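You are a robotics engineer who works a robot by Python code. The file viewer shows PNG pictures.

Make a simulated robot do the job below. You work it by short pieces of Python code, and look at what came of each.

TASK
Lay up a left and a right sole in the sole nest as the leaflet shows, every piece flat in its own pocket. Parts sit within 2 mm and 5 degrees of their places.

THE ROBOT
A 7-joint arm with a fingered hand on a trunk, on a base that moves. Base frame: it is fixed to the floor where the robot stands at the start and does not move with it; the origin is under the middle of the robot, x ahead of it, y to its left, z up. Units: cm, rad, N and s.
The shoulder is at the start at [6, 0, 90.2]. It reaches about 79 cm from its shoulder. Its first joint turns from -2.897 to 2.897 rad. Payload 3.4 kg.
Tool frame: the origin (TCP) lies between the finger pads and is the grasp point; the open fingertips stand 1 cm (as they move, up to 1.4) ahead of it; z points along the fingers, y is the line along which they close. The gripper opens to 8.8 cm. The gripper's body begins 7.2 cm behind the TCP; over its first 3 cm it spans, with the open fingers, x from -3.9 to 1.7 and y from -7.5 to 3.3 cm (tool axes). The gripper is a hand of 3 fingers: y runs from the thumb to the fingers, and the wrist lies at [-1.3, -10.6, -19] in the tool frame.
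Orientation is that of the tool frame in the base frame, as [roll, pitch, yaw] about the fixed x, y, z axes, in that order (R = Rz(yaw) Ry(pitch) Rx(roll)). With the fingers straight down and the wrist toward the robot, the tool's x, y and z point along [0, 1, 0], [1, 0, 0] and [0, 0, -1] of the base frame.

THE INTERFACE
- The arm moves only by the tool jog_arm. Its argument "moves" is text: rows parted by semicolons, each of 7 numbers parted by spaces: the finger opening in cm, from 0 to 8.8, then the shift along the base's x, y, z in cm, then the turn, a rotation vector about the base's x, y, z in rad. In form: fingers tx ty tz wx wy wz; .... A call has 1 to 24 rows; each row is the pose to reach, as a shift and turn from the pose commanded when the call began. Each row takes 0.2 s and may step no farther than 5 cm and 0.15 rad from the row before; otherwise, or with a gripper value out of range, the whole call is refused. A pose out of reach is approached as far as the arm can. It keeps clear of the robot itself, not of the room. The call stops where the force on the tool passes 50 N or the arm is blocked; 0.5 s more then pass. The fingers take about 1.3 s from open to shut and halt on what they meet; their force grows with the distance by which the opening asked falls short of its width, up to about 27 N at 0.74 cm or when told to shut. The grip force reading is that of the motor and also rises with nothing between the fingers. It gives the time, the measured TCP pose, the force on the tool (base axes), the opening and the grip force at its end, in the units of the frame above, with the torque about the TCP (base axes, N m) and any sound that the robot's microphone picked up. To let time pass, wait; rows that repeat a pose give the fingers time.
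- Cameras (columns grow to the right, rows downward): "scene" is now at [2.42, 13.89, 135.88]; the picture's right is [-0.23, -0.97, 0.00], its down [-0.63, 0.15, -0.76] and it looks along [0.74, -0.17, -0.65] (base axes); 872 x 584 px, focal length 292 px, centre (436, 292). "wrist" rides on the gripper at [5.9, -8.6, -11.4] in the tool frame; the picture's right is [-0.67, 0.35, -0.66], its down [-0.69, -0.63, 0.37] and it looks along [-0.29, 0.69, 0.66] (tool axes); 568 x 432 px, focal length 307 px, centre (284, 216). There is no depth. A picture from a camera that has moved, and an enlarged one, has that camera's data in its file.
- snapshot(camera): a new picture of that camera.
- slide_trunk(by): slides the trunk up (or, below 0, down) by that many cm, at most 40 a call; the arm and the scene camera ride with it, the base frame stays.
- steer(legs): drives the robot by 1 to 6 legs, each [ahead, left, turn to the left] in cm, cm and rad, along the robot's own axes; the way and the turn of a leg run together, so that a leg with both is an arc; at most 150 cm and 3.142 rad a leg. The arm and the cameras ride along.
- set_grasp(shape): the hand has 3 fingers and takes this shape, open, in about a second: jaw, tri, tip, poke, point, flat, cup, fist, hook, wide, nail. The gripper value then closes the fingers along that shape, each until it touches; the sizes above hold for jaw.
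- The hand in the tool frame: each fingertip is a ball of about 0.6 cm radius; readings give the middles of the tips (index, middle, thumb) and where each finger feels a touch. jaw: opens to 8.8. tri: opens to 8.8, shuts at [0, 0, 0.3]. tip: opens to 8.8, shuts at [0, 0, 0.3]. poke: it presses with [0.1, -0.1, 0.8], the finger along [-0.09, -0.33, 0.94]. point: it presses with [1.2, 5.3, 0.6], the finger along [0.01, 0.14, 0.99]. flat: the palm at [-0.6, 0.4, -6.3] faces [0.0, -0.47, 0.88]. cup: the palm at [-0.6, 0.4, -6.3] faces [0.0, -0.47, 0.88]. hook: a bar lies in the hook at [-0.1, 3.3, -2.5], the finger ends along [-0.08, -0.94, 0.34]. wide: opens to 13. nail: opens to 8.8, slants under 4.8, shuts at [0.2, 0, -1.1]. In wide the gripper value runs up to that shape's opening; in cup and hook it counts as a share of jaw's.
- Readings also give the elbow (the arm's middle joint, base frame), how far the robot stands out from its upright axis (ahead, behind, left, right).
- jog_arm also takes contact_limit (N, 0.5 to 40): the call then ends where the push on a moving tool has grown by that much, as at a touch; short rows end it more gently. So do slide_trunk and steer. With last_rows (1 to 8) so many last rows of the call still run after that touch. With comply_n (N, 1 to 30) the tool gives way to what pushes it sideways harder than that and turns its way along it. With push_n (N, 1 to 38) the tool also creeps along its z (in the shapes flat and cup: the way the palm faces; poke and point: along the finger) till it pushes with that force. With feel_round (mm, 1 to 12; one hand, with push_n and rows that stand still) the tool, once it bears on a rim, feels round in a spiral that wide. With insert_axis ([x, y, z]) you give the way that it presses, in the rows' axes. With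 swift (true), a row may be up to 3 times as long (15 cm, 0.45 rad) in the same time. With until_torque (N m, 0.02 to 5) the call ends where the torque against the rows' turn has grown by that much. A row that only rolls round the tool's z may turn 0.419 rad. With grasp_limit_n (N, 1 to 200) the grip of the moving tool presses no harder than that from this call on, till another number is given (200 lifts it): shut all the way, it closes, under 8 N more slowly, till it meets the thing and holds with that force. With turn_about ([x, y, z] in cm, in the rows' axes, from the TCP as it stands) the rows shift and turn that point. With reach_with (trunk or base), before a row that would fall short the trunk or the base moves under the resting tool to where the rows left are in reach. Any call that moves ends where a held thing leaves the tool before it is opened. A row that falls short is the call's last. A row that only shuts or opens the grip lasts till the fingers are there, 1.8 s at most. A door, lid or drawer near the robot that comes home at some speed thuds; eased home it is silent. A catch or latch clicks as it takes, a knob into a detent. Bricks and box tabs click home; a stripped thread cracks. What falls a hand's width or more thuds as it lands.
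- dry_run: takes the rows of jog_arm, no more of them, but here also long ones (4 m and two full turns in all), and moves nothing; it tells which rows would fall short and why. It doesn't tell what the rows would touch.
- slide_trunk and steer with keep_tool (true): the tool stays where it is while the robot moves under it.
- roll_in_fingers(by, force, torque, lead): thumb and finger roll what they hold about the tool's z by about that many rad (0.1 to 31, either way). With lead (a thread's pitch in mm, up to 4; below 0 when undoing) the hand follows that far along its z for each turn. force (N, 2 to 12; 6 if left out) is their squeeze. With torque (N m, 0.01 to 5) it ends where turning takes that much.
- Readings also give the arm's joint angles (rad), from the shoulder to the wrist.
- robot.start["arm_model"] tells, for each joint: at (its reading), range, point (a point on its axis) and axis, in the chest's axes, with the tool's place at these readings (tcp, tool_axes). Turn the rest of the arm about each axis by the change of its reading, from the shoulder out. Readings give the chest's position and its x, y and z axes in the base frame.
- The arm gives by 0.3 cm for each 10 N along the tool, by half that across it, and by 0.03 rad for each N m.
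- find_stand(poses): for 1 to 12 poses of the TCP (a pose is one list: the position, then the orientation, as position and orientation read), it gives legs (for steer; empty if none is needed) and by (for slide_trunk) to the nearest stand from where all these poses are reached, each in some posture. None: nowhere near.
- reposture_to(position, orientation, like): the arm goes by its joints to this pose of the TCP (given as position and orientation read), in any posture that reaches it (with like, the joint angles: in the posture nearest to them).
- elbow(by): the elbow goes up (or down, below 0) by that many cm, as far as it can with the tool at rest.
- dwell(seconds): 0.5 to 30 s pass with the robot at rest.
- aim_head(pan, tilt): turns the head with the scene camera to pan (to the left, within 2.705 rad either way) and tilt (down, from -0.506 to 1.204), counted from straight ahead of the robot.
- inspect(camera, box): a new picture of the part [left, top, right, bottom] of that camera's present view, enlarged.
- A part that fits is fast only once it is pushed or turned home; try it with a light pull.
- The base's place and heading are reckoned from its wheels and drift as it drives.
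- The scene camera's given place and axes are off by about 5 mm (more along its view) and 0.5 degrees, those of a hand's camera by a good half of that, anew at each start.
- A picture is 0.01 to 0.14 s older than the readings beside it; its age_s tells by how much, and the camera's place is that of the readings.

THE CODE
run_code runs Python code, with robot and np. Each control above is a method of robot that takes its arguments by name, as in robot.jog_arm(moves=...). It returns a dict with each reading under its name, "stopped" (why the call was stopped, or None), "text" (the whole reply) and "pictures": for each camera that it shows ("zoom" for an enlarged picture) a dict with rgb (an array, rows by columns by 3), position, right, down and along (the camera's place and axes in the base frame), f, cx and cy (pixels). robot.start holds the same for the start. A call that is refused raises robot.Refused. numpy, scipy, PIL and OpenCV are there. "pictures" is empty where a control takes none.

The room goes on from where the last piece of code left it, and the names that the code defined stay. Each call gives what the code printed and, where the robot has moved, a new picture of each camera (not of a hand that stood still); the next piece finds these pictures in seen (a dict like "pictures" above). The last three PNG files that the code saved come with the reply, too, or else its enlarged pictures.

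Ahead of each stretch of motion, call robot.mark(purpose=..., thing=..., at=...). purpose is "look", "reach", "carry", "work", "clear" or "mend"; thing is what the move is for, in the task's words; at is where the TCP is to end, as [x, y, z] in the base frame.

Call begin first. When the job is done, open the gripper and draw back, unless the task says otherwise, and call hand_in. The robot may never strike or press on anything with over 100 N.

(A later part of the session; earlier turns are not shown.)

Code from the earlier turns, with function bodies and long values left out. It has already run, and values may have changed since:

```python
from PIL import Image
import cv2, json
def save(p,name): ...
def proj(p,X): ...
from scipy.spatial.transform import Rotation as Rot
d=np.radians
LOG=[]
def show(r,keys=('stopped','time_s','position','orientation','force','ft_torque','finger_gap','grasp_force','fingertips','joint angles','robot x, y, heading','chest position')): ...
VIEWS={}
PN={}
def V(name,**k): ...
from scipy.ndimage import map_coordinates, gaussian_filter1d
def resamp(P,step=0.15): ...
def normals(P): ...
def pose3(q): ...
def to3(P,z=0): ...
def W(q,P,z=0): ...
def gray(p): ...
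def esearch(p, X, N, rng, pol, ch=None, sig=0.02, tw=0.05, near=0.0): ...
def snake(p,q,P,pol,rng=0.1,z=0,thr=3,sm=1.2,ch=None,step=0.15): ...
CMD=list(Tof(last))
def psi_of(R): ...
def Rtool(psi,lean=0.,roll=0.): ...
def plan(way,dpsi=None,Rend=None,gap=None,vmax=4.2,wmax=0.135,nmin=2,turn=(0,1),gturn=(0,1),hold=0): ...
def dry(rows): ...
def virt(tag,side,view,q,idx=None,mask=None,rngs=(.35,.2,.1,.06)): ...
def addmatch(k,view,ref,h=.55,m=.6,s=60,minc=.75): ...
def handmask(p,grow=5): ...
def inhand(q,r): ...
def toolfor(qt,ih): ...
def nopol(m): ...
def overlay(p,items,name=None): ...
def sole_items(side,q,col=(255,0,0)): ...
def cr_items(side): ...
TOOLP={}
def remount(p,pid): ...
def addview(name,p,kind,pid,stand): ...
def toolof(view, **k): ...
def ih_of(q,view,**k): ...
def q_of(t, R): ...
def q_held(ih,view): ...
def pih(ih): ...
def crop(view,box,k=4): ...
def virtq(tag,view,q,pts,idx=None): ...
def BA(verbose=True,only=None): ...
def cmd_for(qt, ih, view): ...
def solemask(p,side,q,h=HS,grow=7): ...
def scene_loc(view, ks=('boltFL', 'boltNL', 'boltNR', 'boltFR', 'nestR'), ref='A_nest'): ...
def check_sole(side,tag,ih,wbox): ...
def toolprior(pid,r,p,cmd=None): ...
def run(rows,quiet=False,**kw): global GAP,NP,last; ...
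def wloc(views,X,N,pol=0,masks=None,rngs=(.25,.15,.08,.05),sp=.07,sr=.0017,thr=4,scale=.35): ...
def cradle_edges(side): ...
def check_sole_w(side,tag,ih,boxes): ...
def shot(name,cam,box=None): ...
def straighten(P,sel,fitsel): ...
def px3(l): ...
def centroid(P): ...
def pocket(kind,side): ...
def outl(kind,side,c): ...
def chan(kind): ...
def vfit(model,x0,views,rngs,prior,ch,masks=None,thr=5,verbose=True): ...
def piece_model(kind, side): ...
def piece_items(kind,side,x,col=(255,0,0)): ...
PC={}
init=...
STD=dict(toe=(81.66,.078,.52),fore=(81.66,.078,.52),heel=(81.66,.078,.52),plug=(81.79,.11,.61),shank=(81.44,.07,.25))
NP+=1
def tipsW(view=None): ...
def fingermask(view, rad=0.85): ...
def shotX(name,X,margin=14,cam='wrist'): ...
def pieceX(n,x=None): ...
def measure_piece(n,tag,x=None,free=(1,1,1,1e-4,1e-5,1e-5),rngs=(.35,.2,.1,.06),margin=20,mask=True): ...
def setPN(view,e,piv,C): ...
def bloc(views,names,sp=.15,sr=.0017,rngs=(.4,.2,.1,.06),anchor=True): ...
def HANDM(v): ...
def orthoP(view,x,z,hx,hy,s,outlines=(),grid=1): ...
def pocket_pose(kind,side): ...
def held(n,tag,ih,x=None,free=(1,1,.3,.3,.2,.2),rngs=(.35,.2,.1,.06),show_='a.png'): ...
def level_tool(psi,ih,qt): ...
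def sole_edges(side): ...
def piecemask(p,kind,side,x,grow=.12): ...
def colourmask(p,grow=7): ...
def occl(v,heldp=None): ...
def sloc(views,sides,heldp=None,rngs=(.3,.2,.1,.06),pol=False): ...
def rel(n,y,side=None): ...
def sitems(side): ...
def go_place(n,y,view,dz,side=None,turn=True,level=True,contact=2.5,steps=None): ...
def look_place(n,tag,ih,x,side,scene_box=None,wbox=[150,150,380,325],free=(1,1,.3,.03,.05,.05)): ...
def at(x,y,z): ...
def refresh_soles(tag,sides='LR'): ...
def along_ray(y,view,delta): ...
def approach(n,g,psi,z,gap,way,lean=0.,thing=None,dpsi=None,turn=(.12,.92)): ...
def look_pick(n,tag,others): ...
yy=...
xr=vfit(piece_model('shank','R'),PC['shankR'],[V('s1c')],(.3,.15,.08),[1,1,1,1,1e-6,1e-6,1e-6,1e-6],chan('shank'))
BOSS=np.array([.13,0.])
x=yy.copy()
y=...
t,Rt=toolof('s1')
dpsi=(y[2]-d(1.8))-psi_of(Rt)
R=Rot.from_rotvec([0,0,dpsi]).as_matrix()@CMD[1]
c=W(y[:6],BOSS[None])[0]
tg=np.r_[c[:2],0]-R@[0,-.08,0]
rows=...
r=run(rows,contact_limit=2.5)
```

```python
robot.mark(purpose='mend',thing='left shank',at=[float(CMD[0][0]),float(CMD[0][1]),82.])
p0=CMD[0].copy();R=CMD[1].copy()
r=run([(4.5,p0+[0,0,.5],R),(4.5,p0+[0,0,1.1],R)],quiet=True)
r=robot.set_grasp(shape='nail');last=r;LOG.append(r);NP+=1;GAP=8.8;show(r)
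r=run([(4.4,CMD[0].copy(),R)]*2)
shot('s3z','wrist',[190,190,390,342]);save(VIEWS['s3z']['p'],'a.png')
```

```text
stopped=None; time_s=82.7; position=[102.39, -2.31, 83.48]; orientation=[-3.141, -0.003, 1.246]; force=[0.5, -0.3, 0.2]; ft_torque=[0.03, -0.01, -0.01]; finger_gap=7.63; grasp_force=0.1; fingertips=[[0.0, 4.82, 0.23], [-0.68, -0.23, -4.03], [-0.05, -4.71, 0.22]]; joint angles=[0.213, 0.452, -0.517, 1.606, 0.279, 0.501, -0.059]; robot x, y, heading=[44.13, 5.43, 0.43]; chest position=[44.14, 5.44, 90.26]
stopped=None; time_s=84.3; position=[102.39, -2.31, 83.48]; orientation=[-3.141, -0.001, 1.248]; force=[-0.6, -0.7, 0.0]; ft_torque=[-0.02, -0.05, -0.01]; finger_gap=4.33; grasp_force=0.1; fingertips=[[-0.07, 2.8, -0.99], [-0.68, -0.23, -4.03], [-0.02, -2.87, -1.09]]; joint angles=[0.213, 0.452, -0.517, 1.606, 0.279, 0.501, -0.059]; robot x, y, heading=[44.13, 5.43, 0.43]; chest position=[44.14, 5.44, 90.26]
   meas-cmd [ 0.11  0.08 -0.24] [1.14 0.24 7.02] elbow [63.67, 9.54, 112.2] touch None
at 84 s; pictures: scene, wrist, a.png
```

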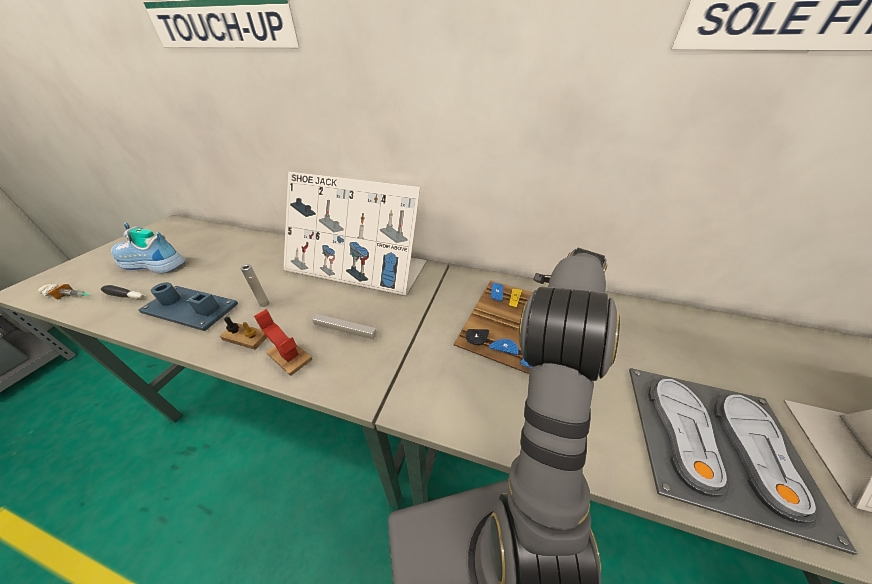

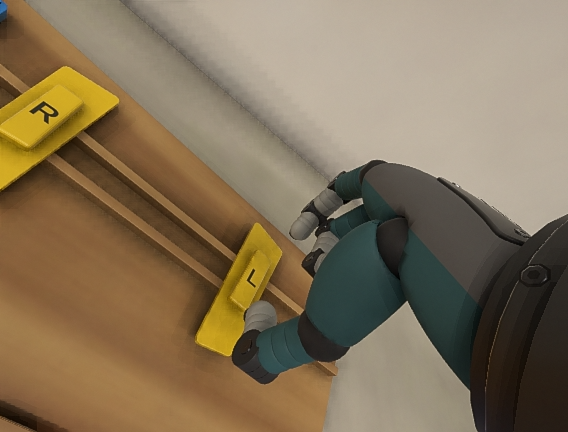

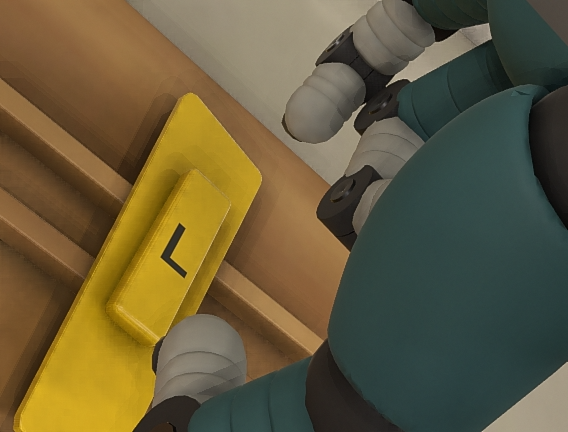

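```python
def fingermask(view,rad=.8):
    p=V(view);t,R=toolof(view);m=np.zeros(p['rgb'].shape[:2],np.uint8);F=np.array(last['fingertips'])
    nail=F[0][2]<-.4;ups=((np.array([0,.7,-.7]),np.array([0,-.75,-.65])) if nail else (np.array([0,.3,-.95]),np.array([0,-.4,-.9])))
    for f,up in zip((F[0],F[2]),ups):
        back=np.array([0,-up[2]*np.sign(up[1]),abs(up[1])])
        for off,rr in ((up*0,rad*.9),(up*.6,rad),(up*1.2,rad*1.15),(up*2,rad*1.2),(-up*.45+back*.4,.5)):
            c=t+R@(f+off);uv=proj(p,c)[0];dep=(c-p['position'])@p['along'];cv2.circle(m,(int(uv[0]),int(uv[1])),int(rr*p['f']/dep),1,-1)
    return m==0
y=measure_piece('shankL','s3',y);t,Rt=toolof('s3');print(t,CMD[0]);CMD[0]=t.copy()
c=W(y[:6],BOSS[None])[0];tg=np.r_[c[:2],0]-R@[0.02,-.04,0];print(tg)
robot.mark(purpose='reach',thing='left shank',at=[float(tg[0]),float(tg[1]),81.3])
rows=[(4.4,np.r_[CMD[0][:2]+(tg[:2]-CMD[0][:2])*f,z],R) for f,z in ((.7,83.1),(1,82.5),(1,82.0),(1,81.7),(1,81.5),(1,81.35),(1,81.2),(1,81.05),(1,80.9),(1,80.75))]
r=run(rows,contact_limit=2.5);print(CMD[0])
shot('s4z','wrist',[190,190,390,342]);save(VIEWS['s4z']['p'],'a.png')
```

```text
vfit [102.227  -2.29   -0.283  81.46    0.      0.      0.06    0.27 ] n [149] of 165 medres [0.006]
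[102.33  -2.38  83.64] [102.28  -2.39  83.72]
[102.38  -2.36   0.  ]
STOPPED stopped in row 9: the force on the tool changed by as much as was asked; the commanded pose now lies on the row's line, as far along as the tool got
stopped=stopped in row 9: the force on the tool changed by as much as was asked; the commanded pose now lies on the row's line, as far along as the tool got; time_s=86.8; position=[102.4, -2.28, 81.16]; orientation=[-3.141, -0.003, 1.246]; force=[-1.0, 0.0, 0.8]; ft_torque=[0.03, 0.02, 0.01]; finger_gap=4.3; grasp_force=0.0; fingertips=[[0.02, 2.77, -1.04], [-0.68, -0.23, -4.03], [-0.08, -2.76, -1.07]]; joint angles=[0.232, 0.483, -0.489, 1.639, 0.305, 0.436, -0.079]; robot x, y, heading=[44.13, 5.43, 0.43]; chest position=[44.14, 5.44, 90.26]
touch [[0.31, 2.62, -0.34], None, [-0.41, -2.49, -0.37]]
[102.38  -2.36  81.16]
at 87 s; pictures: scene, wrist, a.png
```

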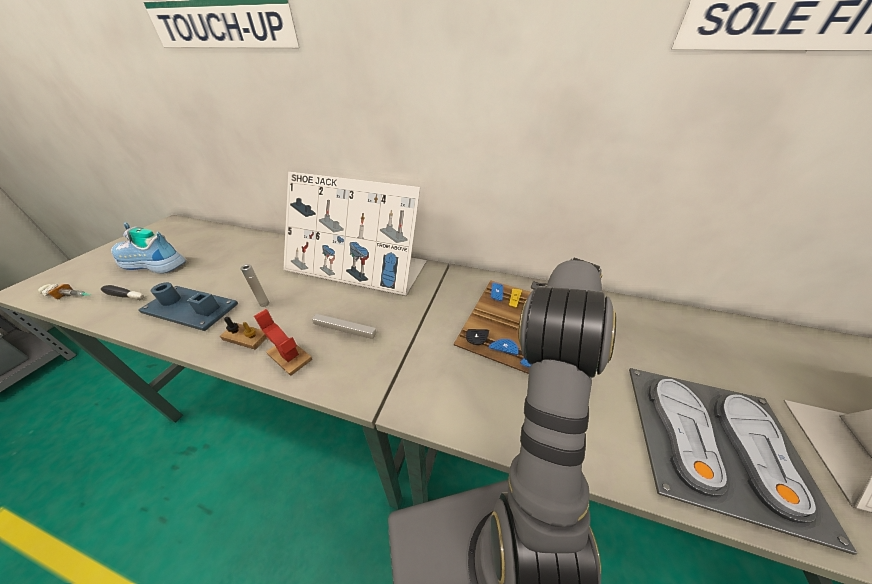

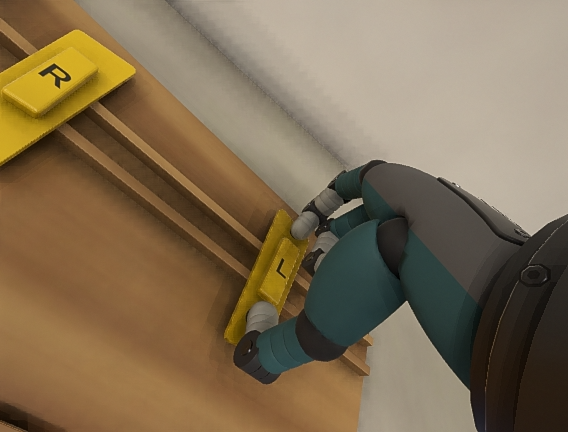

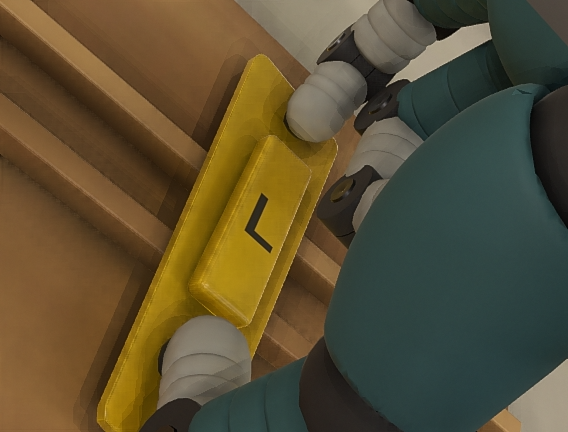

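```python
p0=CMD[0].copy()
r=run([(0.,p0,R)]*3,grasp_limit_n=5,push_n=2);print(r['text'])
shot('s5z','wrist',[190,190,390,342]);save(VIEWS['s5z']['p'],'a.png')
y=measure_piece('shankL','s5',y);ih0=ih_of(y[:6],'s5');pih(ih0)
```

```text
stopped=None; time_s=88.3; position=[102.38, -2.29, 81.13]; orientation=[3.139, -0.002, 1.245]; force=[-0.6, 0.1, 3.3]; ft_torque=[-0.02, 0.0, 0.01]; finger_gap=3.1; grasp_force=5.1; fingertips=[[0.08, 2.12, -1.14], [-0.69, -0.26, -4.56], [0.16, -2.29, -1.05]]; joint angles=[0.237, 0.485, -0.485, 1.639, 0.307, 0.433, -0.082]; robot x, y, heading=[44.13, 5.43, 0.43]; chest position=[44.12, 5.45, 90.27]
   meas-cmd [-0.    0.07 -0.03] [ 1.06 -3.1   4.02] elbow [64.2, 9.03, 111.91] touch [[0.09, 1.75, -0.87], None, [0.07, -1.93, -0.81]]
time_s: 88.3
position: [102.38, -2.29, 81.13]
orientation: [3.139, -0.002, 1.245]
force: [-0.6, 0.1, 3.3]
mean force: [-0.52, -0.03, 2.28]
ft_torque: [-0.02, 0.0, 0.01]
finger_gap: 3.1
grasp_force: 5.1
shape: nail
fingertips: [[0.08, 2.12, -1.14], [-0.69, -0.26, -4.56], [0.16, -2.29, -1.05]]
touch: [[0.09, 1.75, -0.87], -, [0.07, -1.93, -0.81]]
joint angles: [0.237, 0.485, -0.485, 1.639, 0.307, 0.433, -0.082]
elbow: [64.2, 9.03, 111.91]
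joints allow a turn about the tool's z of: [1.571, -1.745]
trunk travel left (down, up): [-37.5, 21.5]
robot x, y, heading: [44.13, 5.43, 0.43]
stands out: [54.0, 26.0, 27.3, 35.5]
chest position: [44.12, 5.45, 90.27]
chest axes: [[0.9086, 0.4176, 0.0005], [-0.4176, 0.9086, -0.0003], [-0.0006, 0.0001, 1.0]]
head pan, tilt: [-0.227, 0.71]
  vfit [102.18   -2.24   -0.265  81.46    0.      0.      0.06    0.27 ] n [114] of 165 medres [0.005]
  in hand [ 0.03 -0.25 -0.3 ] [179.86  -0.09  86.58]
at 88 s; pictures: scene, wrist, a.png
```

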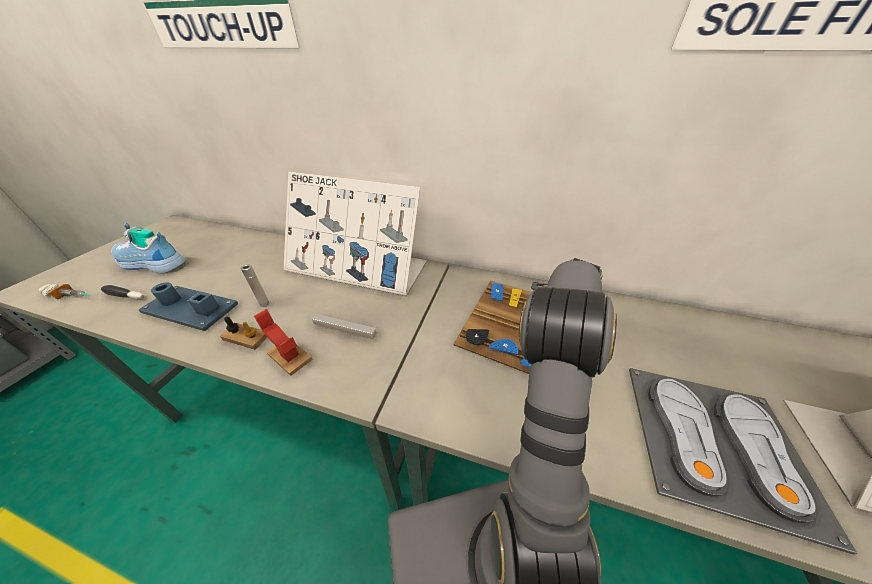

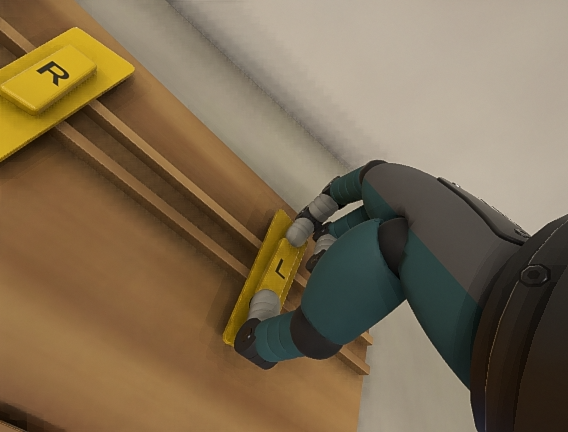

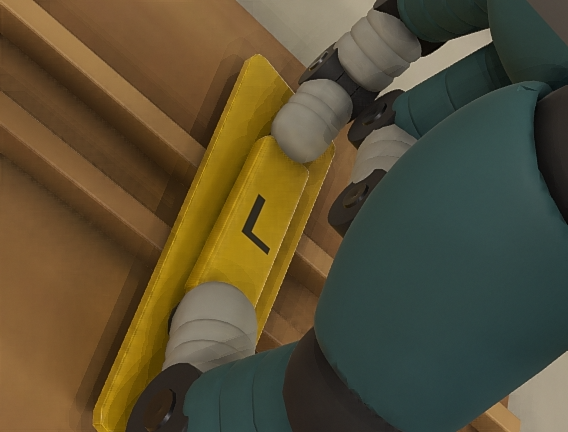

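```python
tp=pocket_pose('shank','L');print(tp)
robot.mark(purpose='carry',thing='left shank',at=[float(tp[0]),float(tp[1]),82.1])
CMD[0][2]=81.13;p0=CMD[0].copy()
r=run([(0.,p0+[0,0,dz],R) for dz in (.4,1.0,1.6)])
y,ih=held('shankL','s6',ih0,y)
```

```text
[ 72.19 -21.34  -0.07  82.72]
stopped=None; time_s=89.4; position=[102.31, -2.3, 82.48]; orientation=[3.14, -0.002, 1.245]; force=[-0.1, -0.4, 0.1]; ft_torque=[0.0, 0.0, 0.0]; finger_gap=3.03; grasp_force=5.1; fingertips=[[0.09, 2.16, -1.04], [-0.75, -0.27, -4.68], [0.17, -2.24, -1.21]]; joint angles=[0.223, 0.466, -0.503, 1.621, 0.288, 0.473, -0.066]; robot x, y, heading=[44.13, 5.43, 0.43]; chest position=[44.15, 5.44, 90.26]
   meas-cmd [-0.07  0.06 -0.25] [ 1.38 -2.15  4.02] elbow [64.02, 9.21, 111.98] touch [[-0.19, 1.82, -0.53], None, [0.06, -1.78, -0.7]]
  vfit [102.137  -2.394  -0.318  82.527  -0.057   0.177   0.06    0.27 ] n [104] of 165 medres [0.004]
  in hand [-0.1  -0.22  0.11] [173.57  -8.64  90.12]
at 89 s; pictures: scene, wrist, a.png
```

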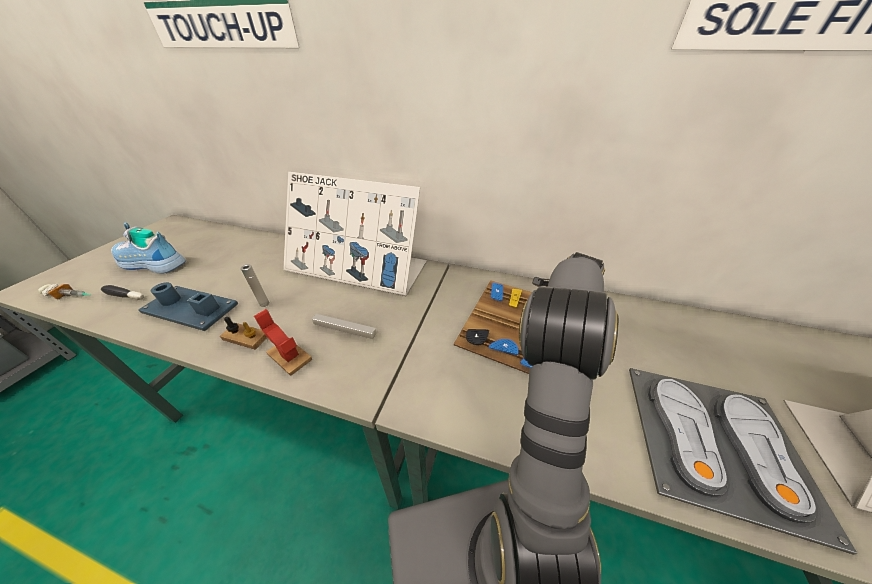

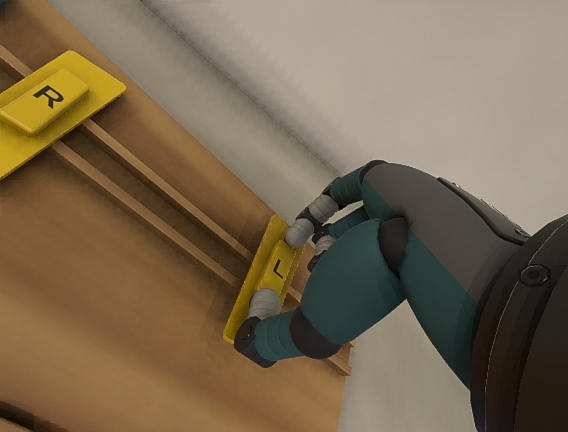

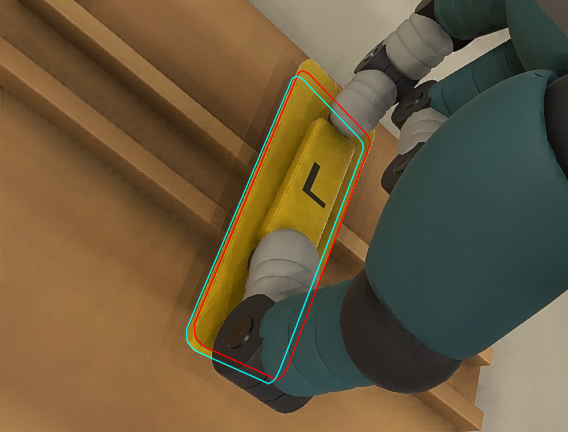

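```python
x=y.copy();x[:6]=q_held(ih0,'s6');x[3]-=.15
y=vfit(piece_model('shank','L'),x,[V('s6')],(.5,.35,.2,.1,.06),[1,1,.3,.3,.2,.2,1e-6,1e-6],chan('shank'),masks=[fingermask('s6',.68)]);ih=ih_of(y[:6],'s6');pih(ih)
shot('s6a','wrist',[250,200,345,272]);shot('s6b','wrist',[210,270,305,352])
Image.fromarray(np.hstack([overlay(V(v),piece_items('shank','L',y)) for v in ('s6a','s6b')])).save('a.png')
```

```text
vfit [102.239  -2.376  -0.29   82.6    -0.052   0.103   0.06    0.27 ] n [119] of 165 medres [0.003]
  in hand [-0.05 -0.13  0.04] [175.33  -4.88  88.2 ]
at 89 s; pictures: a.png
```

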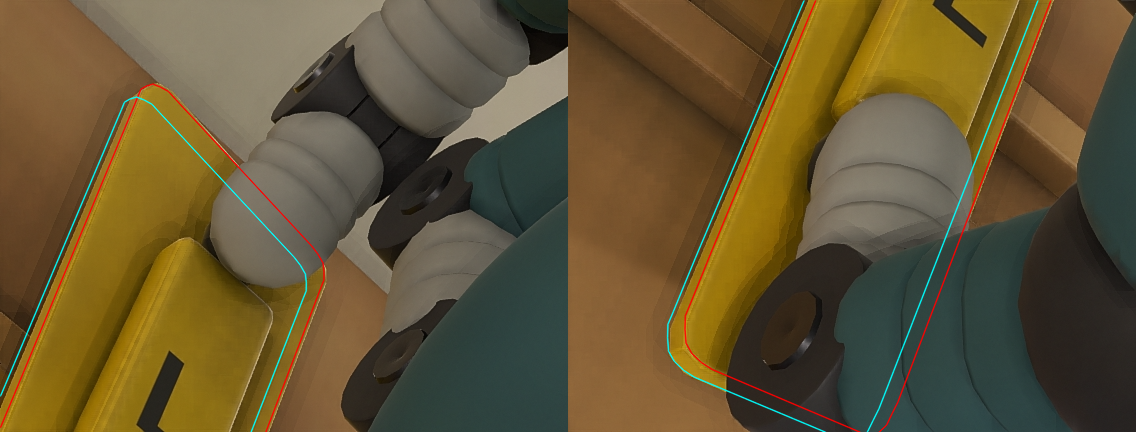

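```python
r=robot.dwell(seconds=3);last=r;LOG.append(r);NP+=1;show(r);print(r.get('touch'))
shot('s7f','wrist');shot('s7a','wrist',[250,200,345,272]);shot('s7b','wrist',[210,270,305,352])
x=y.copy();x[:6]=q_held(ih,'s7f');shotX('s7',pieceX('shankL',x),20)
y7=vfit(piece_model('shank','L'),x,[V('s7')],(.35,.2,.1,.06),[1,1,.3,.3,.2,.2,1e-6,1e-6],chan('shank'),masks=[fingermask('s7',.68)]);ih7=ih_of(y7[:6],'s7');pih(ih7)
Image.fromarray(np.vstack([np.hstack([VIEWS[v]['p']['rgb'] for v in vv]) for vv in (('s6a','s6b'),('s7a','s7b'))])).save('a.png')
```

```text
stopped=None; time_s=92.4; position=[102.32, -2.3, 82.49]; orientation=[-3.141, -0.002, 1.246]; force=[0.5, 0.6, -0.8]; ft_torque=[0.0, 0.01, -0.03]; finger_gap=2.99; grasp_force=4.9; fingertips=[[0.09, 2.16, -1.04], [-0.66, -0.19, -4.78], [0.16, -2.26, -1.07]]; joint angles=[0.223, 0.466, -0.503, 1.62, 0.288, 0.473, -0.066]; robot x, y, heading=[44.13, 5.43, 0.43]; chest position=[44.15, 5.44, 90.26]
[[-0.22, 1.75, -0.62], None, [-0.01, -1.92, -0.7]]
  vfit [102.176  -2.386  -0.263  82.552  -0.092   0.062   0.06    0.27 ] n [121] of 165 medres [0.003]
  in hand [-0.09 -0.19  0.09] [173.88  -2.03  86.6 ]
at 92 s; pictures: scene, wrist, a.png
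```

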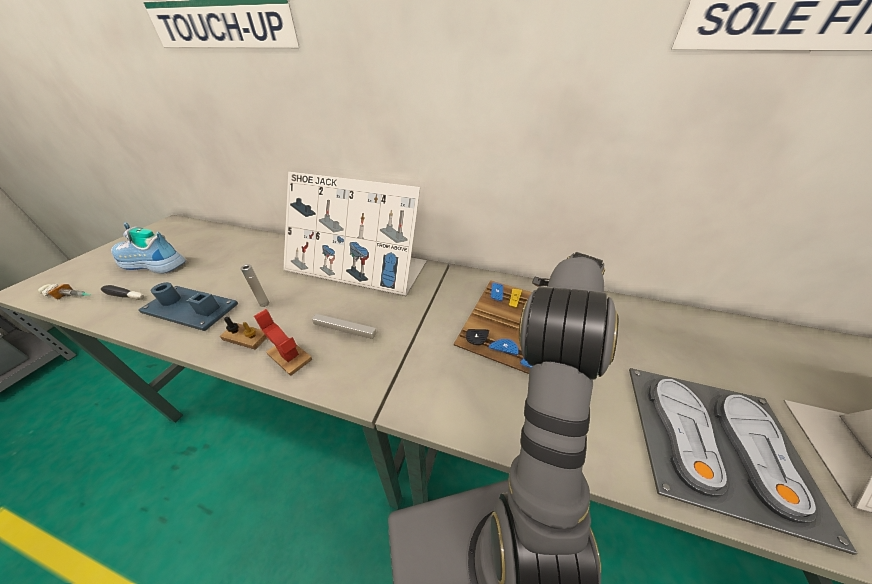

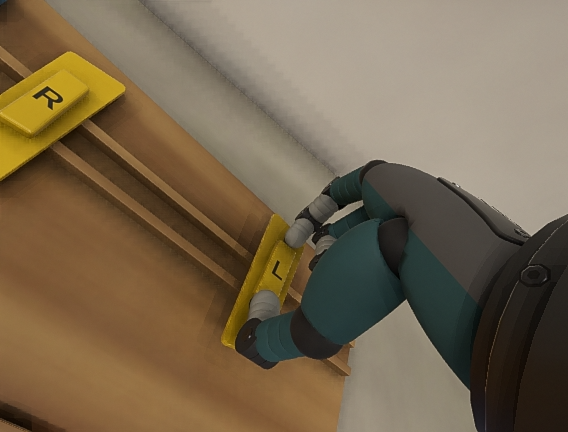

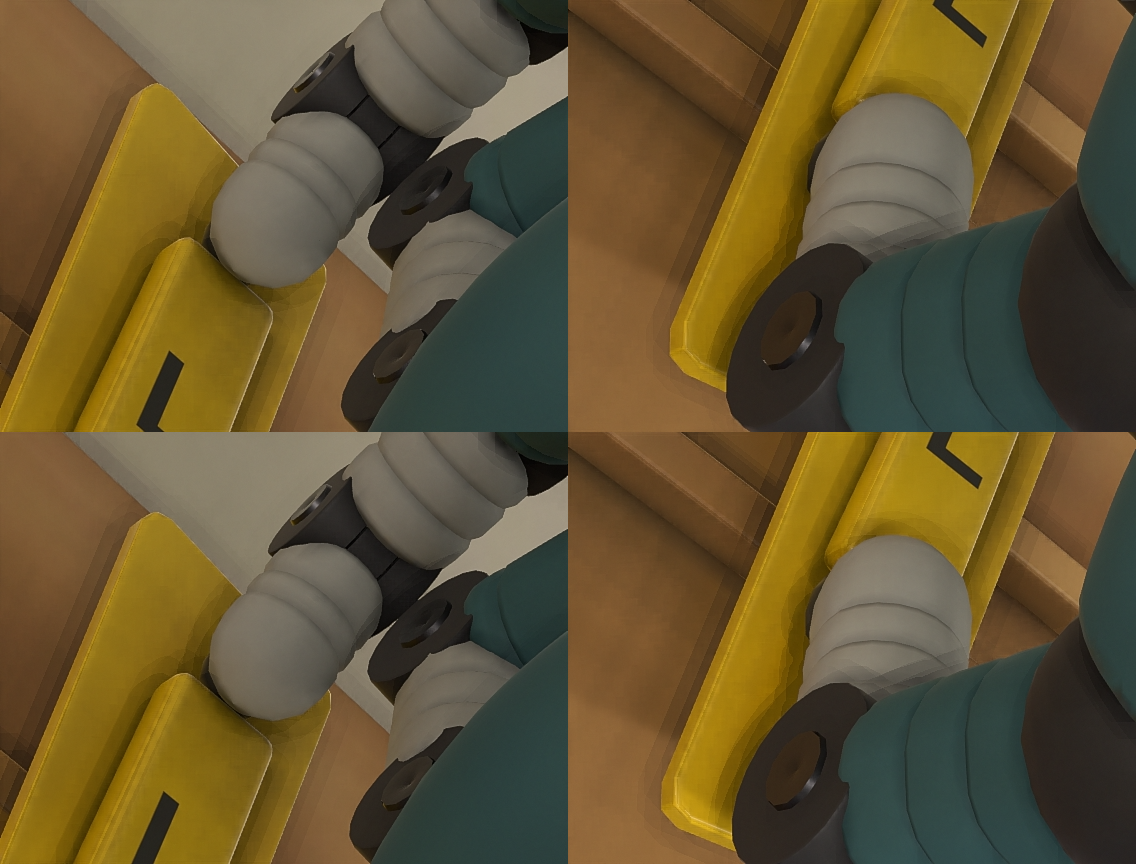

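```python
r=robot.dwell(seconds=2.5);last=r;LOG.append(r);NP+=1;show(r);print(r.get('touch'))
shot('s8f','wrist');shot('s8a','wrist',[250,200,345,272]);shot('s8b','wrist',[210,270,305,352])
x=y7.copy();x[:6]=q_held(ih7,'s8f');shotX('s8',pieceX('shankL',x),20)
y8=vfit(piece_model('shank','L'),x,[V('s8')],(.35,.2,.1,.06),[1,1,.3,.3,.2,.2,1e-6,1e-6],chan('shank'),masks=[fingermask('s8',.68)]);ih8=ih_of(y8[:6],'s8');pih(ih8)
Image.fromarray(np.vstack([np.hstack([VIEWS[v]['p']['rgb'] for v in vv]) for vv in (('s7a','s7b'),('s8a','s8b'))])).save('a.png')
```

```text
stopped=None; time_s=94.9; position=[102.32, -2.3, 82.49]; orientation=[3.141, -0.002, 1.25]; force=[-0.2, -0.1, 0.7]; ft_torque=[-0.01, -0.01, -0.01]; finger_gap=2.99; grasp_force=4.6; fingertips=[[0.09, 2.16, -1.04], [-0.66, -0.19, -4.78], [0.16, -2.26, -1.07]]; joint angles=[0.223, 0.466, -0.503, 1.62, 0.288, 0.473, -0.066]; robot x, y, heading=[44.13, 5.43, 0.43]; chest position=[44.15, 5.44, 90.26]
[[-0.23, 1.67, -0.64], None, [0.03, -1.79, -0.74]]
  vfit [102.188  -2.39   -0.262  82.548  -0.094   0.062   0.06    0.27 ] n [121] of 165 medres [0.003]
  in hand [-0.09 -0.18  0.1 ] [173.8   -2.08  86.63]
at 95 s; pictures: scene, wrist, a.png
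```

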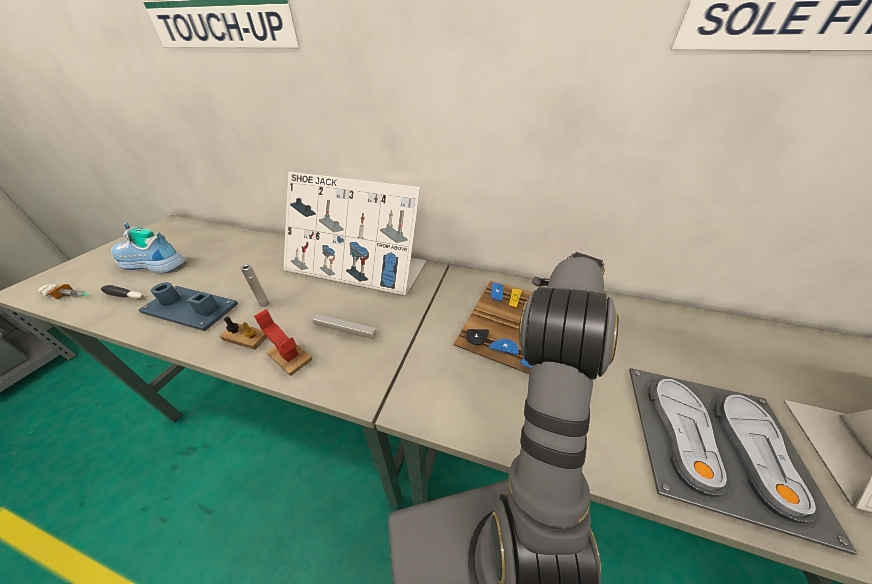

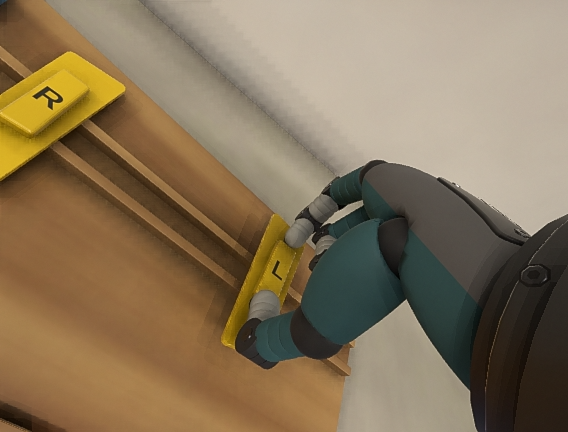

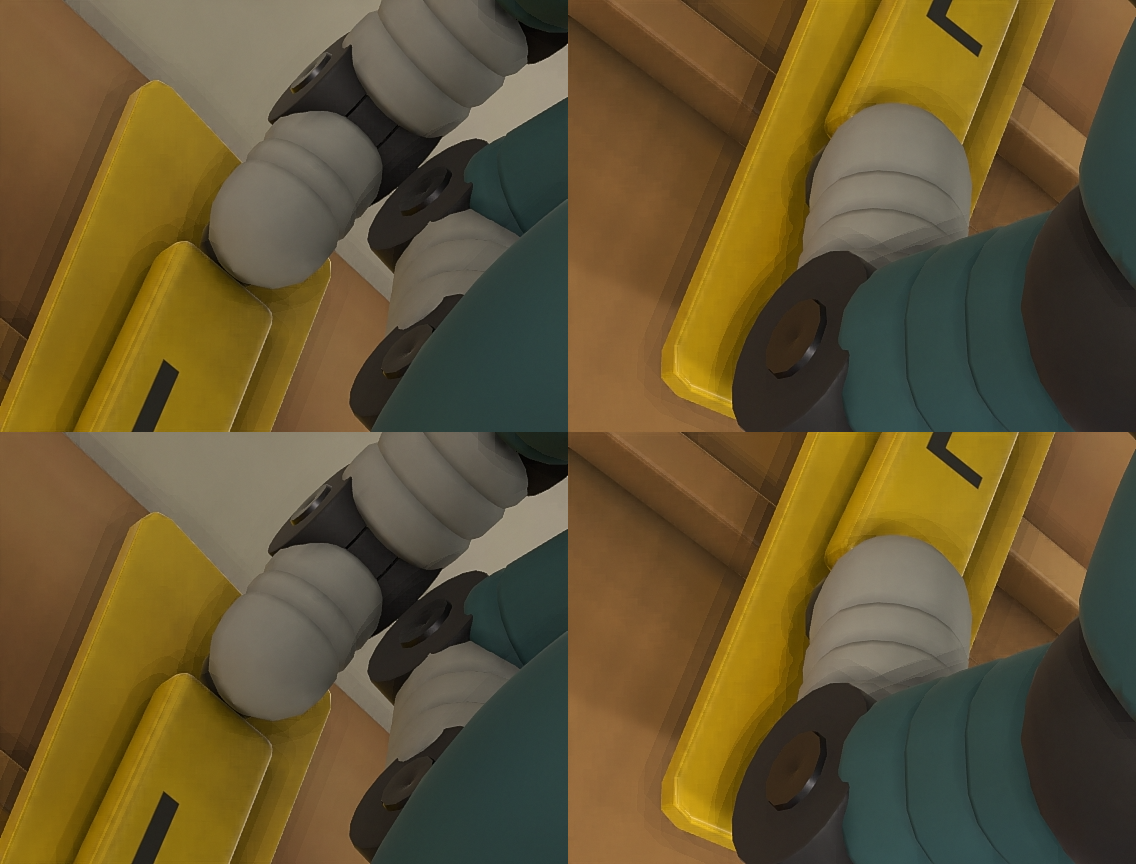

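```python
y=along_ray(y8,'s8',.08);ih=ih_of(y[:6],'s8');pih(ih)
tp=pocket_pose('shank','L')
qt=np.r_[tp[:3],tp[3]+.27+.75,0,0]
tn,Rn=toolfor(qt,ih)
# take only two thirds of the measured tilt
R0=Rtool(psi_of(Rn));Rn=R0@Rot.from_rotvec(Rot.from_matrix(R0.T@Rn).as_rotvec()*.67).as_matrix();tn=np.array([qt[0],qt[1],qt[3]])-Rn@ih[0];print(tn,np.degrees(psi_of(Rn)))
p0=CMD[0].copy()
rows=plan([p0+[-1.2,-.8,1.5],[88,-12,85.5],tn+[1,.6,1.1],tn],Rend=Rn,turn=(.1,.9),vmax=2.6);print(len(rows));rr=dry(rows)
if 'every row' in rr['text']:
    r=run(rows)
    y=look_place('shankL','s9',ih,y,'L',[620,365,765,462],wbox=[130,130,390,328],free=(1,1,.3,.3,.2,.2))
```

```text
in hand [-0.06 -0.22  0.04] [173.8   -2.08  86.63]
[ 72.42 -21.31  83.78] -7.743523656730264
25
DRY every row is in reach
fingertips at the last pose, as now bent (base frame): [[74.4, -21.5, 84.7], [71.9, -22.3, 88.4], [70.1, -21.0, 84.7]]
stopped=None; time_s=100.6; position=[72.26, -21.38, 83.77]; orientation=[3.121, -0.075, 1.438]; force=[0.9, 0.2, 0.1]; ft_torque=[0.04, -0.02, 0.0]; finger_gap=3.07; grasp_force=5.5; fingertips=[[0.09, 2.16, -1.04], [-0.66, -0.19, -4.78], [0.09, -2.19, -1.12]]; joint angles=[0.878, 0.061, -0.778, 2.091, 0.864, 0.927, -1.573]; robot x, y, heading=[44.13, 5.43, 0.43]; chest position=[44.11, 5.37, 90.17]
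   meas-cmd [-0.16 -0.07 -0.01] [ 1.06 -0.81  0.83] elbow [52.27, 4.12, 116.04] touch [[-0.31, 1.83, -0.43], None, [-0.26, -1.84, -0.52]]
  fit [-0.001  0.001  0.002  0.     0.    -0.   ] n [387, 304] of 728 medres [0.005, 0.003]
  sloc s9f [-0.07 -0.    0.02] [1.01 0.65 0.51]
  vfit [ 72.12  -21.484  -0.108  83.727  -0.052   0.042   0.06    0.27 ] n [116] of 165 medres [0.008]
  REL shankL: along -0.064 left -0.152 turn -2.00 deg tilt [-2.99  2.42]  bottom over sole top 0.74
  in hand [-0.17 -0.19  0.04] [172.39  -3.29  88.8 ]
  fit [ 0.004  0.006 -0.003  0.    -0.     0.   ] n [55] of 1456 medres [0.016]
  sloc s9s [ 0.    0.01 -0.01] [ 0.44  0.05 -0.1 ]
at 101 s; pictures: scene, wrist, a.png, b.png
```

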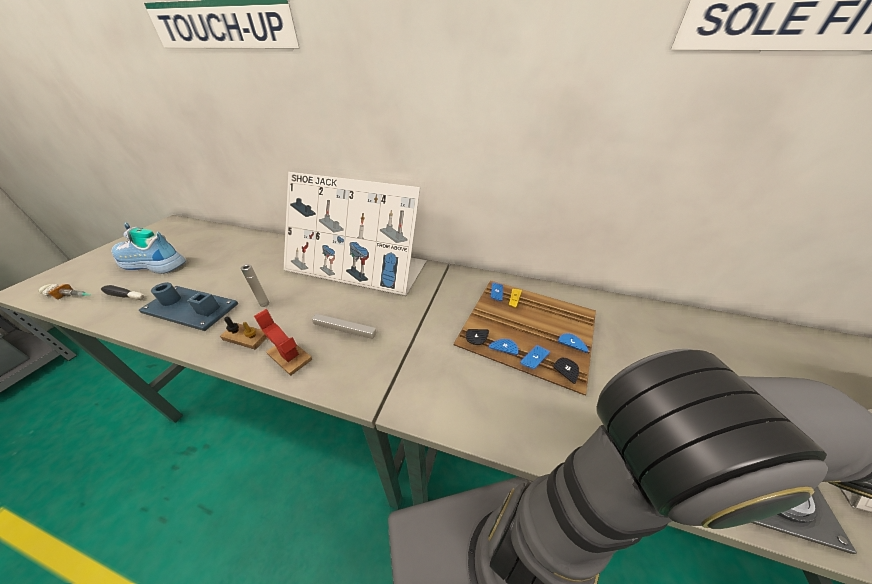

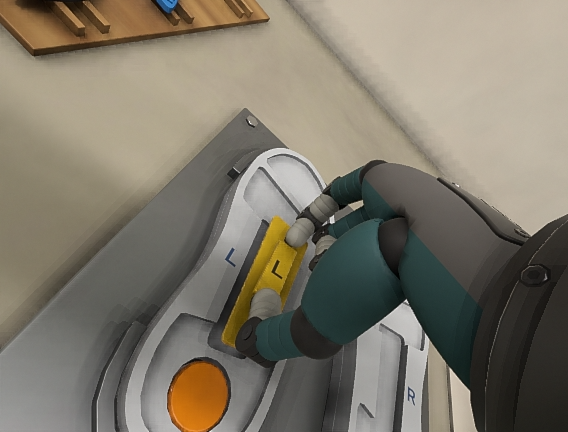

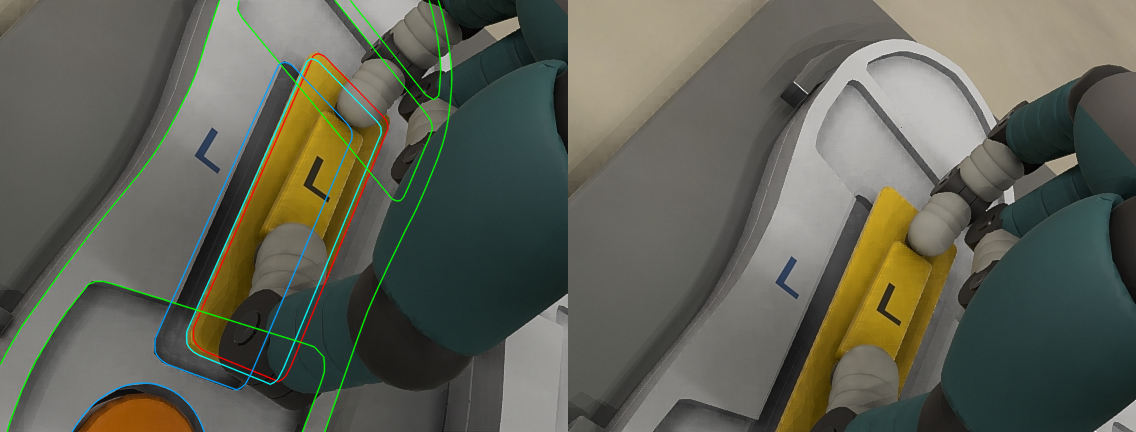

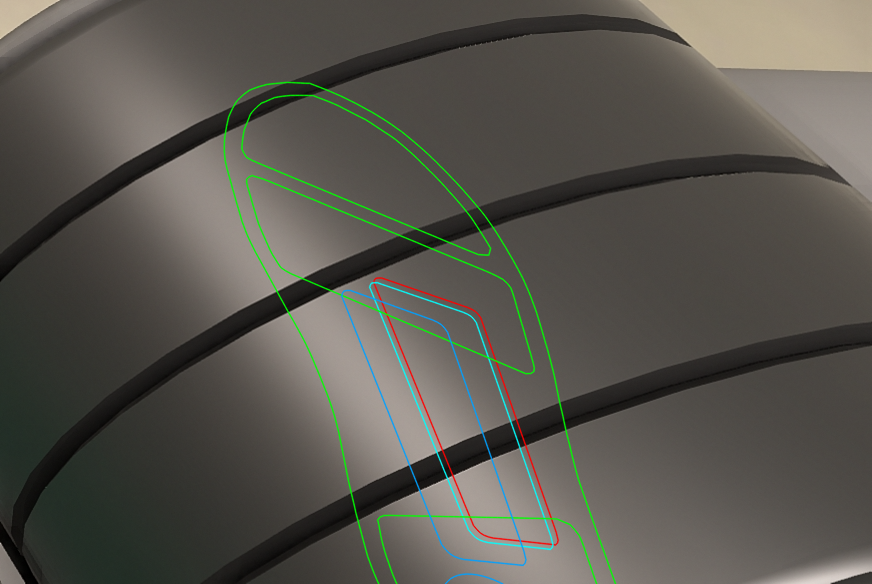

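```python
DEF={}
def piece_model(kind,side):
    P0,N=outl(kind,side,0);dd=DEF.get(kind,np.zeros(len(P0)));dd=dd if side=='L' else dd[::-1];P1=P0+N*dd[:,None]
    def model(x,p):
        t,R=pose3(x[:6]);N3=to3(N)@R.T;low=((p['position']-W(x[:6],P0))*N3).sum(1)>0
        def g(x):
            t,R=pose3(x[:6]);return np.c_[P1-N*x[6],-x[7]*low]@R.T+t,to3(N)@R.T,-1
        return g
    return model
def deform(kind,side,items,sm=2.5):
    num=0;den=0
    for v,x,mask in items:
        p=V(v);X,N,pol=piece_model(kind,side)(x,p)(x);o,s=esearch(p,X,N,.12,pol,chan(kind),near=.3);uv=np.clip(proj(p,X).astype(int),0,[p['rgb'].shape[1]-1,p['rgb'].shape[0]-1]);w=(s>8)*mask[uv[:,1],uv[:,0]]*1.
        num=num+o*w;den=den+w
    dd=gaussian_filter1d(num,sm,mode='wrap')/(gaussian_filter1d(den,sm,mode='wrap')+.15);DEF[kind]=DEF.get(kind,0)+(dd if side=='L' else dd[::-1]);return dd
keep=last;byNP={}
def fm_at(v,r,rad=.7):
    global last
    k=last;last=r;m=fingermask(v,rad)&HANDM(v);last=k;return m
def reading_for(v):
    t=TOOLP[VIEWS[v]['pid']][0];return None
R_s1=[r for r in LOG if abs(r['time_s']-79.1)<.06][0];R_s4=[r for r in LOG if abs(r['time_s']-86.8)<.06][0];R_s5=[r for r in LOG if abs(r['time_s']-88.3)<.06][0]
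items=[]
for v,rr_ in (('s1',R_s1),('s4z',R_s4),('s5',R_s5)):
    z=81.46 if v=='s1' else toolof(v)[0][2]+.33;m=fm_at(v,rr_)
    x=np.r_[102.15,-2.3,-.285,z,0,0,.06,.27];x=vfit(piece_model('shank','L'),x,[V(v)],(.3,.15,.08),[1,1,1,1e-6,1e-6,1e-6,1e-6,1e-6],chan('shank'),masks=[m]);items.append((v,x,m))
    vfit(piece_model('shank','L'),x,[V(v)],(.15,.08),[1,1,1,1,.2,.2,1e-6,1e-6],chan('shank'),masks=[m])
dd=deform('shank','L',items);print(dd[::6].round(3))
for v,x,m in items: vfit(piece_model('shank','L'),x,[V(v)],(.15,.08),[1,1,1,1,.2,.2,1e-6,1e-6],chan('shank'),masks=[m])
shot('s9a','wrist',[235,200,345,284]);shot('s9b','wrist',[200,275,310,359])
vs=['s9','s9a','s9b'];ms=[fingermask(v,.68)&HANDM(v) for v in vs]
y=vfit(piece_model('shank','L'),y,[V(v) for v in vs],(.2,.1,.06),[1,1,1,1,.2,.2,1e-6,1e-6],chan('shank'),masks=ms);rel('shankL',y);pih(ih_of(y[:6],'s9'))
Image.fromarray(np.hstack([overlay(V(v),piece_items('shank','L',y)+sitems('L')) for v in vs[1:]])).save('a.png')
```

```text
vfit [102.077  -2.324  -0.292  81.46    0.      0.      0.06    0.27 ] n [149] of 165 medres [0.006]
  vfit [102.042  -2.243  -0.303  81.634   0.012   0.03    0.06    0.27 ] n [148] of 165 medres [0.004]
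  vfit [102.138  -2.234  -0.268  81.464   0.      0.      0.06    0.27 ] n [86] of 165 medres [0.002]
  vfit [102.353  -2.41   -0.267  81.217  -0.009  -0.001   0.06    0.27 ] n [91] of 165 medres [0.003]
  vfit [102.091  -2.208  -0.266  81.488   0.      0.      0.06    0.27 ] n [92] of 165 medres [0.004]
  vfit [102.251  -2.351  -0.264  81.284  -0.012  -0.001   0.06    0.27 ] n [94] of 165 medres [0.003]
[-0.01 -0.01  0.    0.   -0.02 -0.01 -0.   -0.02  0.    0.    0.   -0.03 -0.05 -0.02  0.    0.04  0.04 -0.02 -0.04 -0.01  0.01  0.01  0.    0.
  0.   -0.01 -0.01 -0.01]
  vfit [102.068  -2.309  -0.292  81.478  -0.003   0.003   0.06    0.27 ] n [149] of 165 medres [0.004]
  vfit [102.2    -2.264  -0.27   81.423   0.005   0.004   0.06    0.27 ] n [88] of 165 medres [0.003]
  vfit [102.14   -2.231  -0.269  81.461  -0.001   0.008   0.06    0.27 ] n [92] of 165 medres [0.003]
  vfit [ 72.064 -21.456  -0.104  83.796  -0.087   0.038   0.06    0.27 ] n [89, 50, 41] of 165 medres [0.009, 0.012, 0.006]
  REL shankL: along -0.122 left -0.129 turn -1.79 deg tilt [-4.99  2.16]  bottom over sole top 0.81
  in hand [-0.14 -0.25 -0.03] [170.44  -2.85  88.57]
at 101 s; pictures: a.png
```

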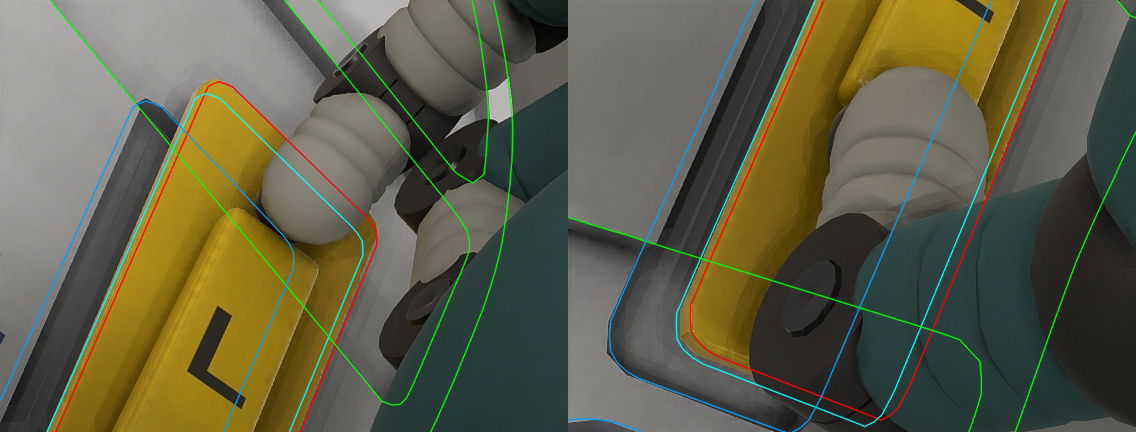

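```python
LET={}
def learn_letter(kind,side,view,x,hz,half=.75,ctr=(0,0)):
    s=200;t,R=pose3(x[:6]);p=V(view);xs=ctr[0]+half-(np.arange(int(2*half*s))+.5)/s;ys=ctr[1]+half-(np.arange(int(2*half*s))+.5)/s
    X,Y=np.meshgrid(xs,ys,indexing='ij');uv=proj(p,np.c_[X.ravel(),Y.ravel(),np.full(X.size,hz)]@R.T+t).reshape(X.shape+(2,)).astype(np.float32)
    g=cv2.remap(p['rgb'][...,0].astype(np.float32),uv[...,0]-.5,uv[...,1]-.5,cv2.INTER_CUBIC);g=cv2.GaussianBlur(g,(0,0),2)
    if kind=='shank': g=-g
    bg=np.median(g);fg=np.percentile(g,97);m=(g>(bg+fg)/2).astype(np.uint8)
    n,lab,st,cen=cv2.connectedComponentsWithStats(m);k=1+np.argmax(st[1:,4]/(1+(np.linalg.norm(cen[1:]-half*s,axis=1)/60)**2))
    c=max(cv2.findContours((lab==k).astype(np.uint8),cv2.RETR_EXTERNAL,cv2.CHAIN_APPROX_NONE)[0],key=len)[:,0].astype(float)
    P=resamp(gaussian_filter1d(np.c_[xs[0]-c[:,1]/s,ys[0]-c[:,0]/s],2,axis=0,mode='wrap'),.06);N=normals(P);good=(np.roll(N,1,0)*np.roll(N,-1,0)).sum(1)>.8
    P=snake(p,x[:6],P,1,.04,z=hz,ch=chan(kind),step=.06,sm=1);N=normals(P);good=(np.roll(N,1,0)*np.roll(N,-1,0)).sum(1)>.8
    LET[kind,side]=(to3(P[good],hz),to3(N[good]));print('  letter',kind,side,good.sum(),P.min(0),P.max(0))
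def piece_model(kind,side):
    P0,N=outl(kind,side,0);dd=DEF.get(kind,np.zeros(len(P0)));dd=dd if side=='L' else dd[::-1];P1=P0+N*dd[:,None];LX,LN=LET.get((kind,side),(np.zeros((0,3)),np.zeros((0,3))))
    pol=np.r_[-np.ones(len(P0)),np.ones(len(LX))]
    def model(x,p):
        t,R=pose3(x[:6]);N3=to3(N)@R.T;low=((p['position']-W(x[:6],P0))*N3).sum(1)>0
        def g(x):
            t,R=pose3(x[:6]);return np.vstack([np.c_[P1-N*x[6],-x[7]*low],LX])@R.T+t,np.vstack([to3(N),LN])@R.T,pol
        return g
    return model
x4=vfit(piece_model('shank','L'),items[0][1],[V('s1')],(.15,.08),[1,1,1,1e-6,1e-6,1e-6,1e-6,1e-6],chan('shank'),masks=[items[0][2]])
learn_letter('shank','L','s1',x4,.5,half=.55,ctr=(.15,0))
for v,x,m in items: vfit(piece_model('shank','L'),x,[V(v)],(.12,.08,.05),[1,1,1,1,.2,.2,1e-6,1e-6],chan('shank'),masks=[m])
y=vfit(piece_model('shank','L'),y,[V(v) for v in vs],(.15,.1,.06),[1,1,1,1,.2,.2,1e-6,1e-6],chan('shank'),masks=ms);rel('shankL',y);pih(ih_of(y[:6],'s9'))
def ovl(v,kind,side,x,sside=None):
    im=overlay(V(v),sitems(sside) if sside else []);p=V(v);X=piece_model(kind,side)(x,p)(x)[0]
    for u,w in proj(p,X): cv2.circle(im,(int(round((u-.5)*16)),int(round((w-.5)*16))),16,(255,0,0),-1,cv2.LINE_AA,4)
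    return im
Image.fromarray(np.hstack([ovl(v,'shank','L',y,'L') for v in vs[1:]])).save('a.png')
```

```text
vfit [102.074  -2.319  -0.292  81.46    0.      0.      0.06    0.27 ] n [149] of 165 medres [0.004]
  letter shank L 34 [-0.24 -0.36] [0.6  0.21]
  vfit [102.072  -2.314  -0.292  81.467  -0.001   0.      0.06    0.27 ] n [183] of 199 medres [0.004]
  vfit [102.249  -2.308  -0.269  81.366  -0.013   0.005   0.06    0.27 ] n [122] of 199 medres [0.003]
  vfit [102.143  -2.23   -0.27   81.464  -0.002   0.01    0.06    0.27 ] n [125] of 199 medres [0.003]
  vfit [ 72.195 -21.517  -0.095  83.649  -0.231   0.019   0.06    0.27 ] n [122, 84, 43] of 199 medres [0.008, 0.019, 0.008]
  REL shankL: along 0.013 left -0.180 turn -1.23 deg tilt [-13.23   1.09]  bottom over sole top 0.66
  in hand [-0.2  -0.12  0.12] [162.37  -1.12  87.78]
at 101 s; pictures: a.png
```

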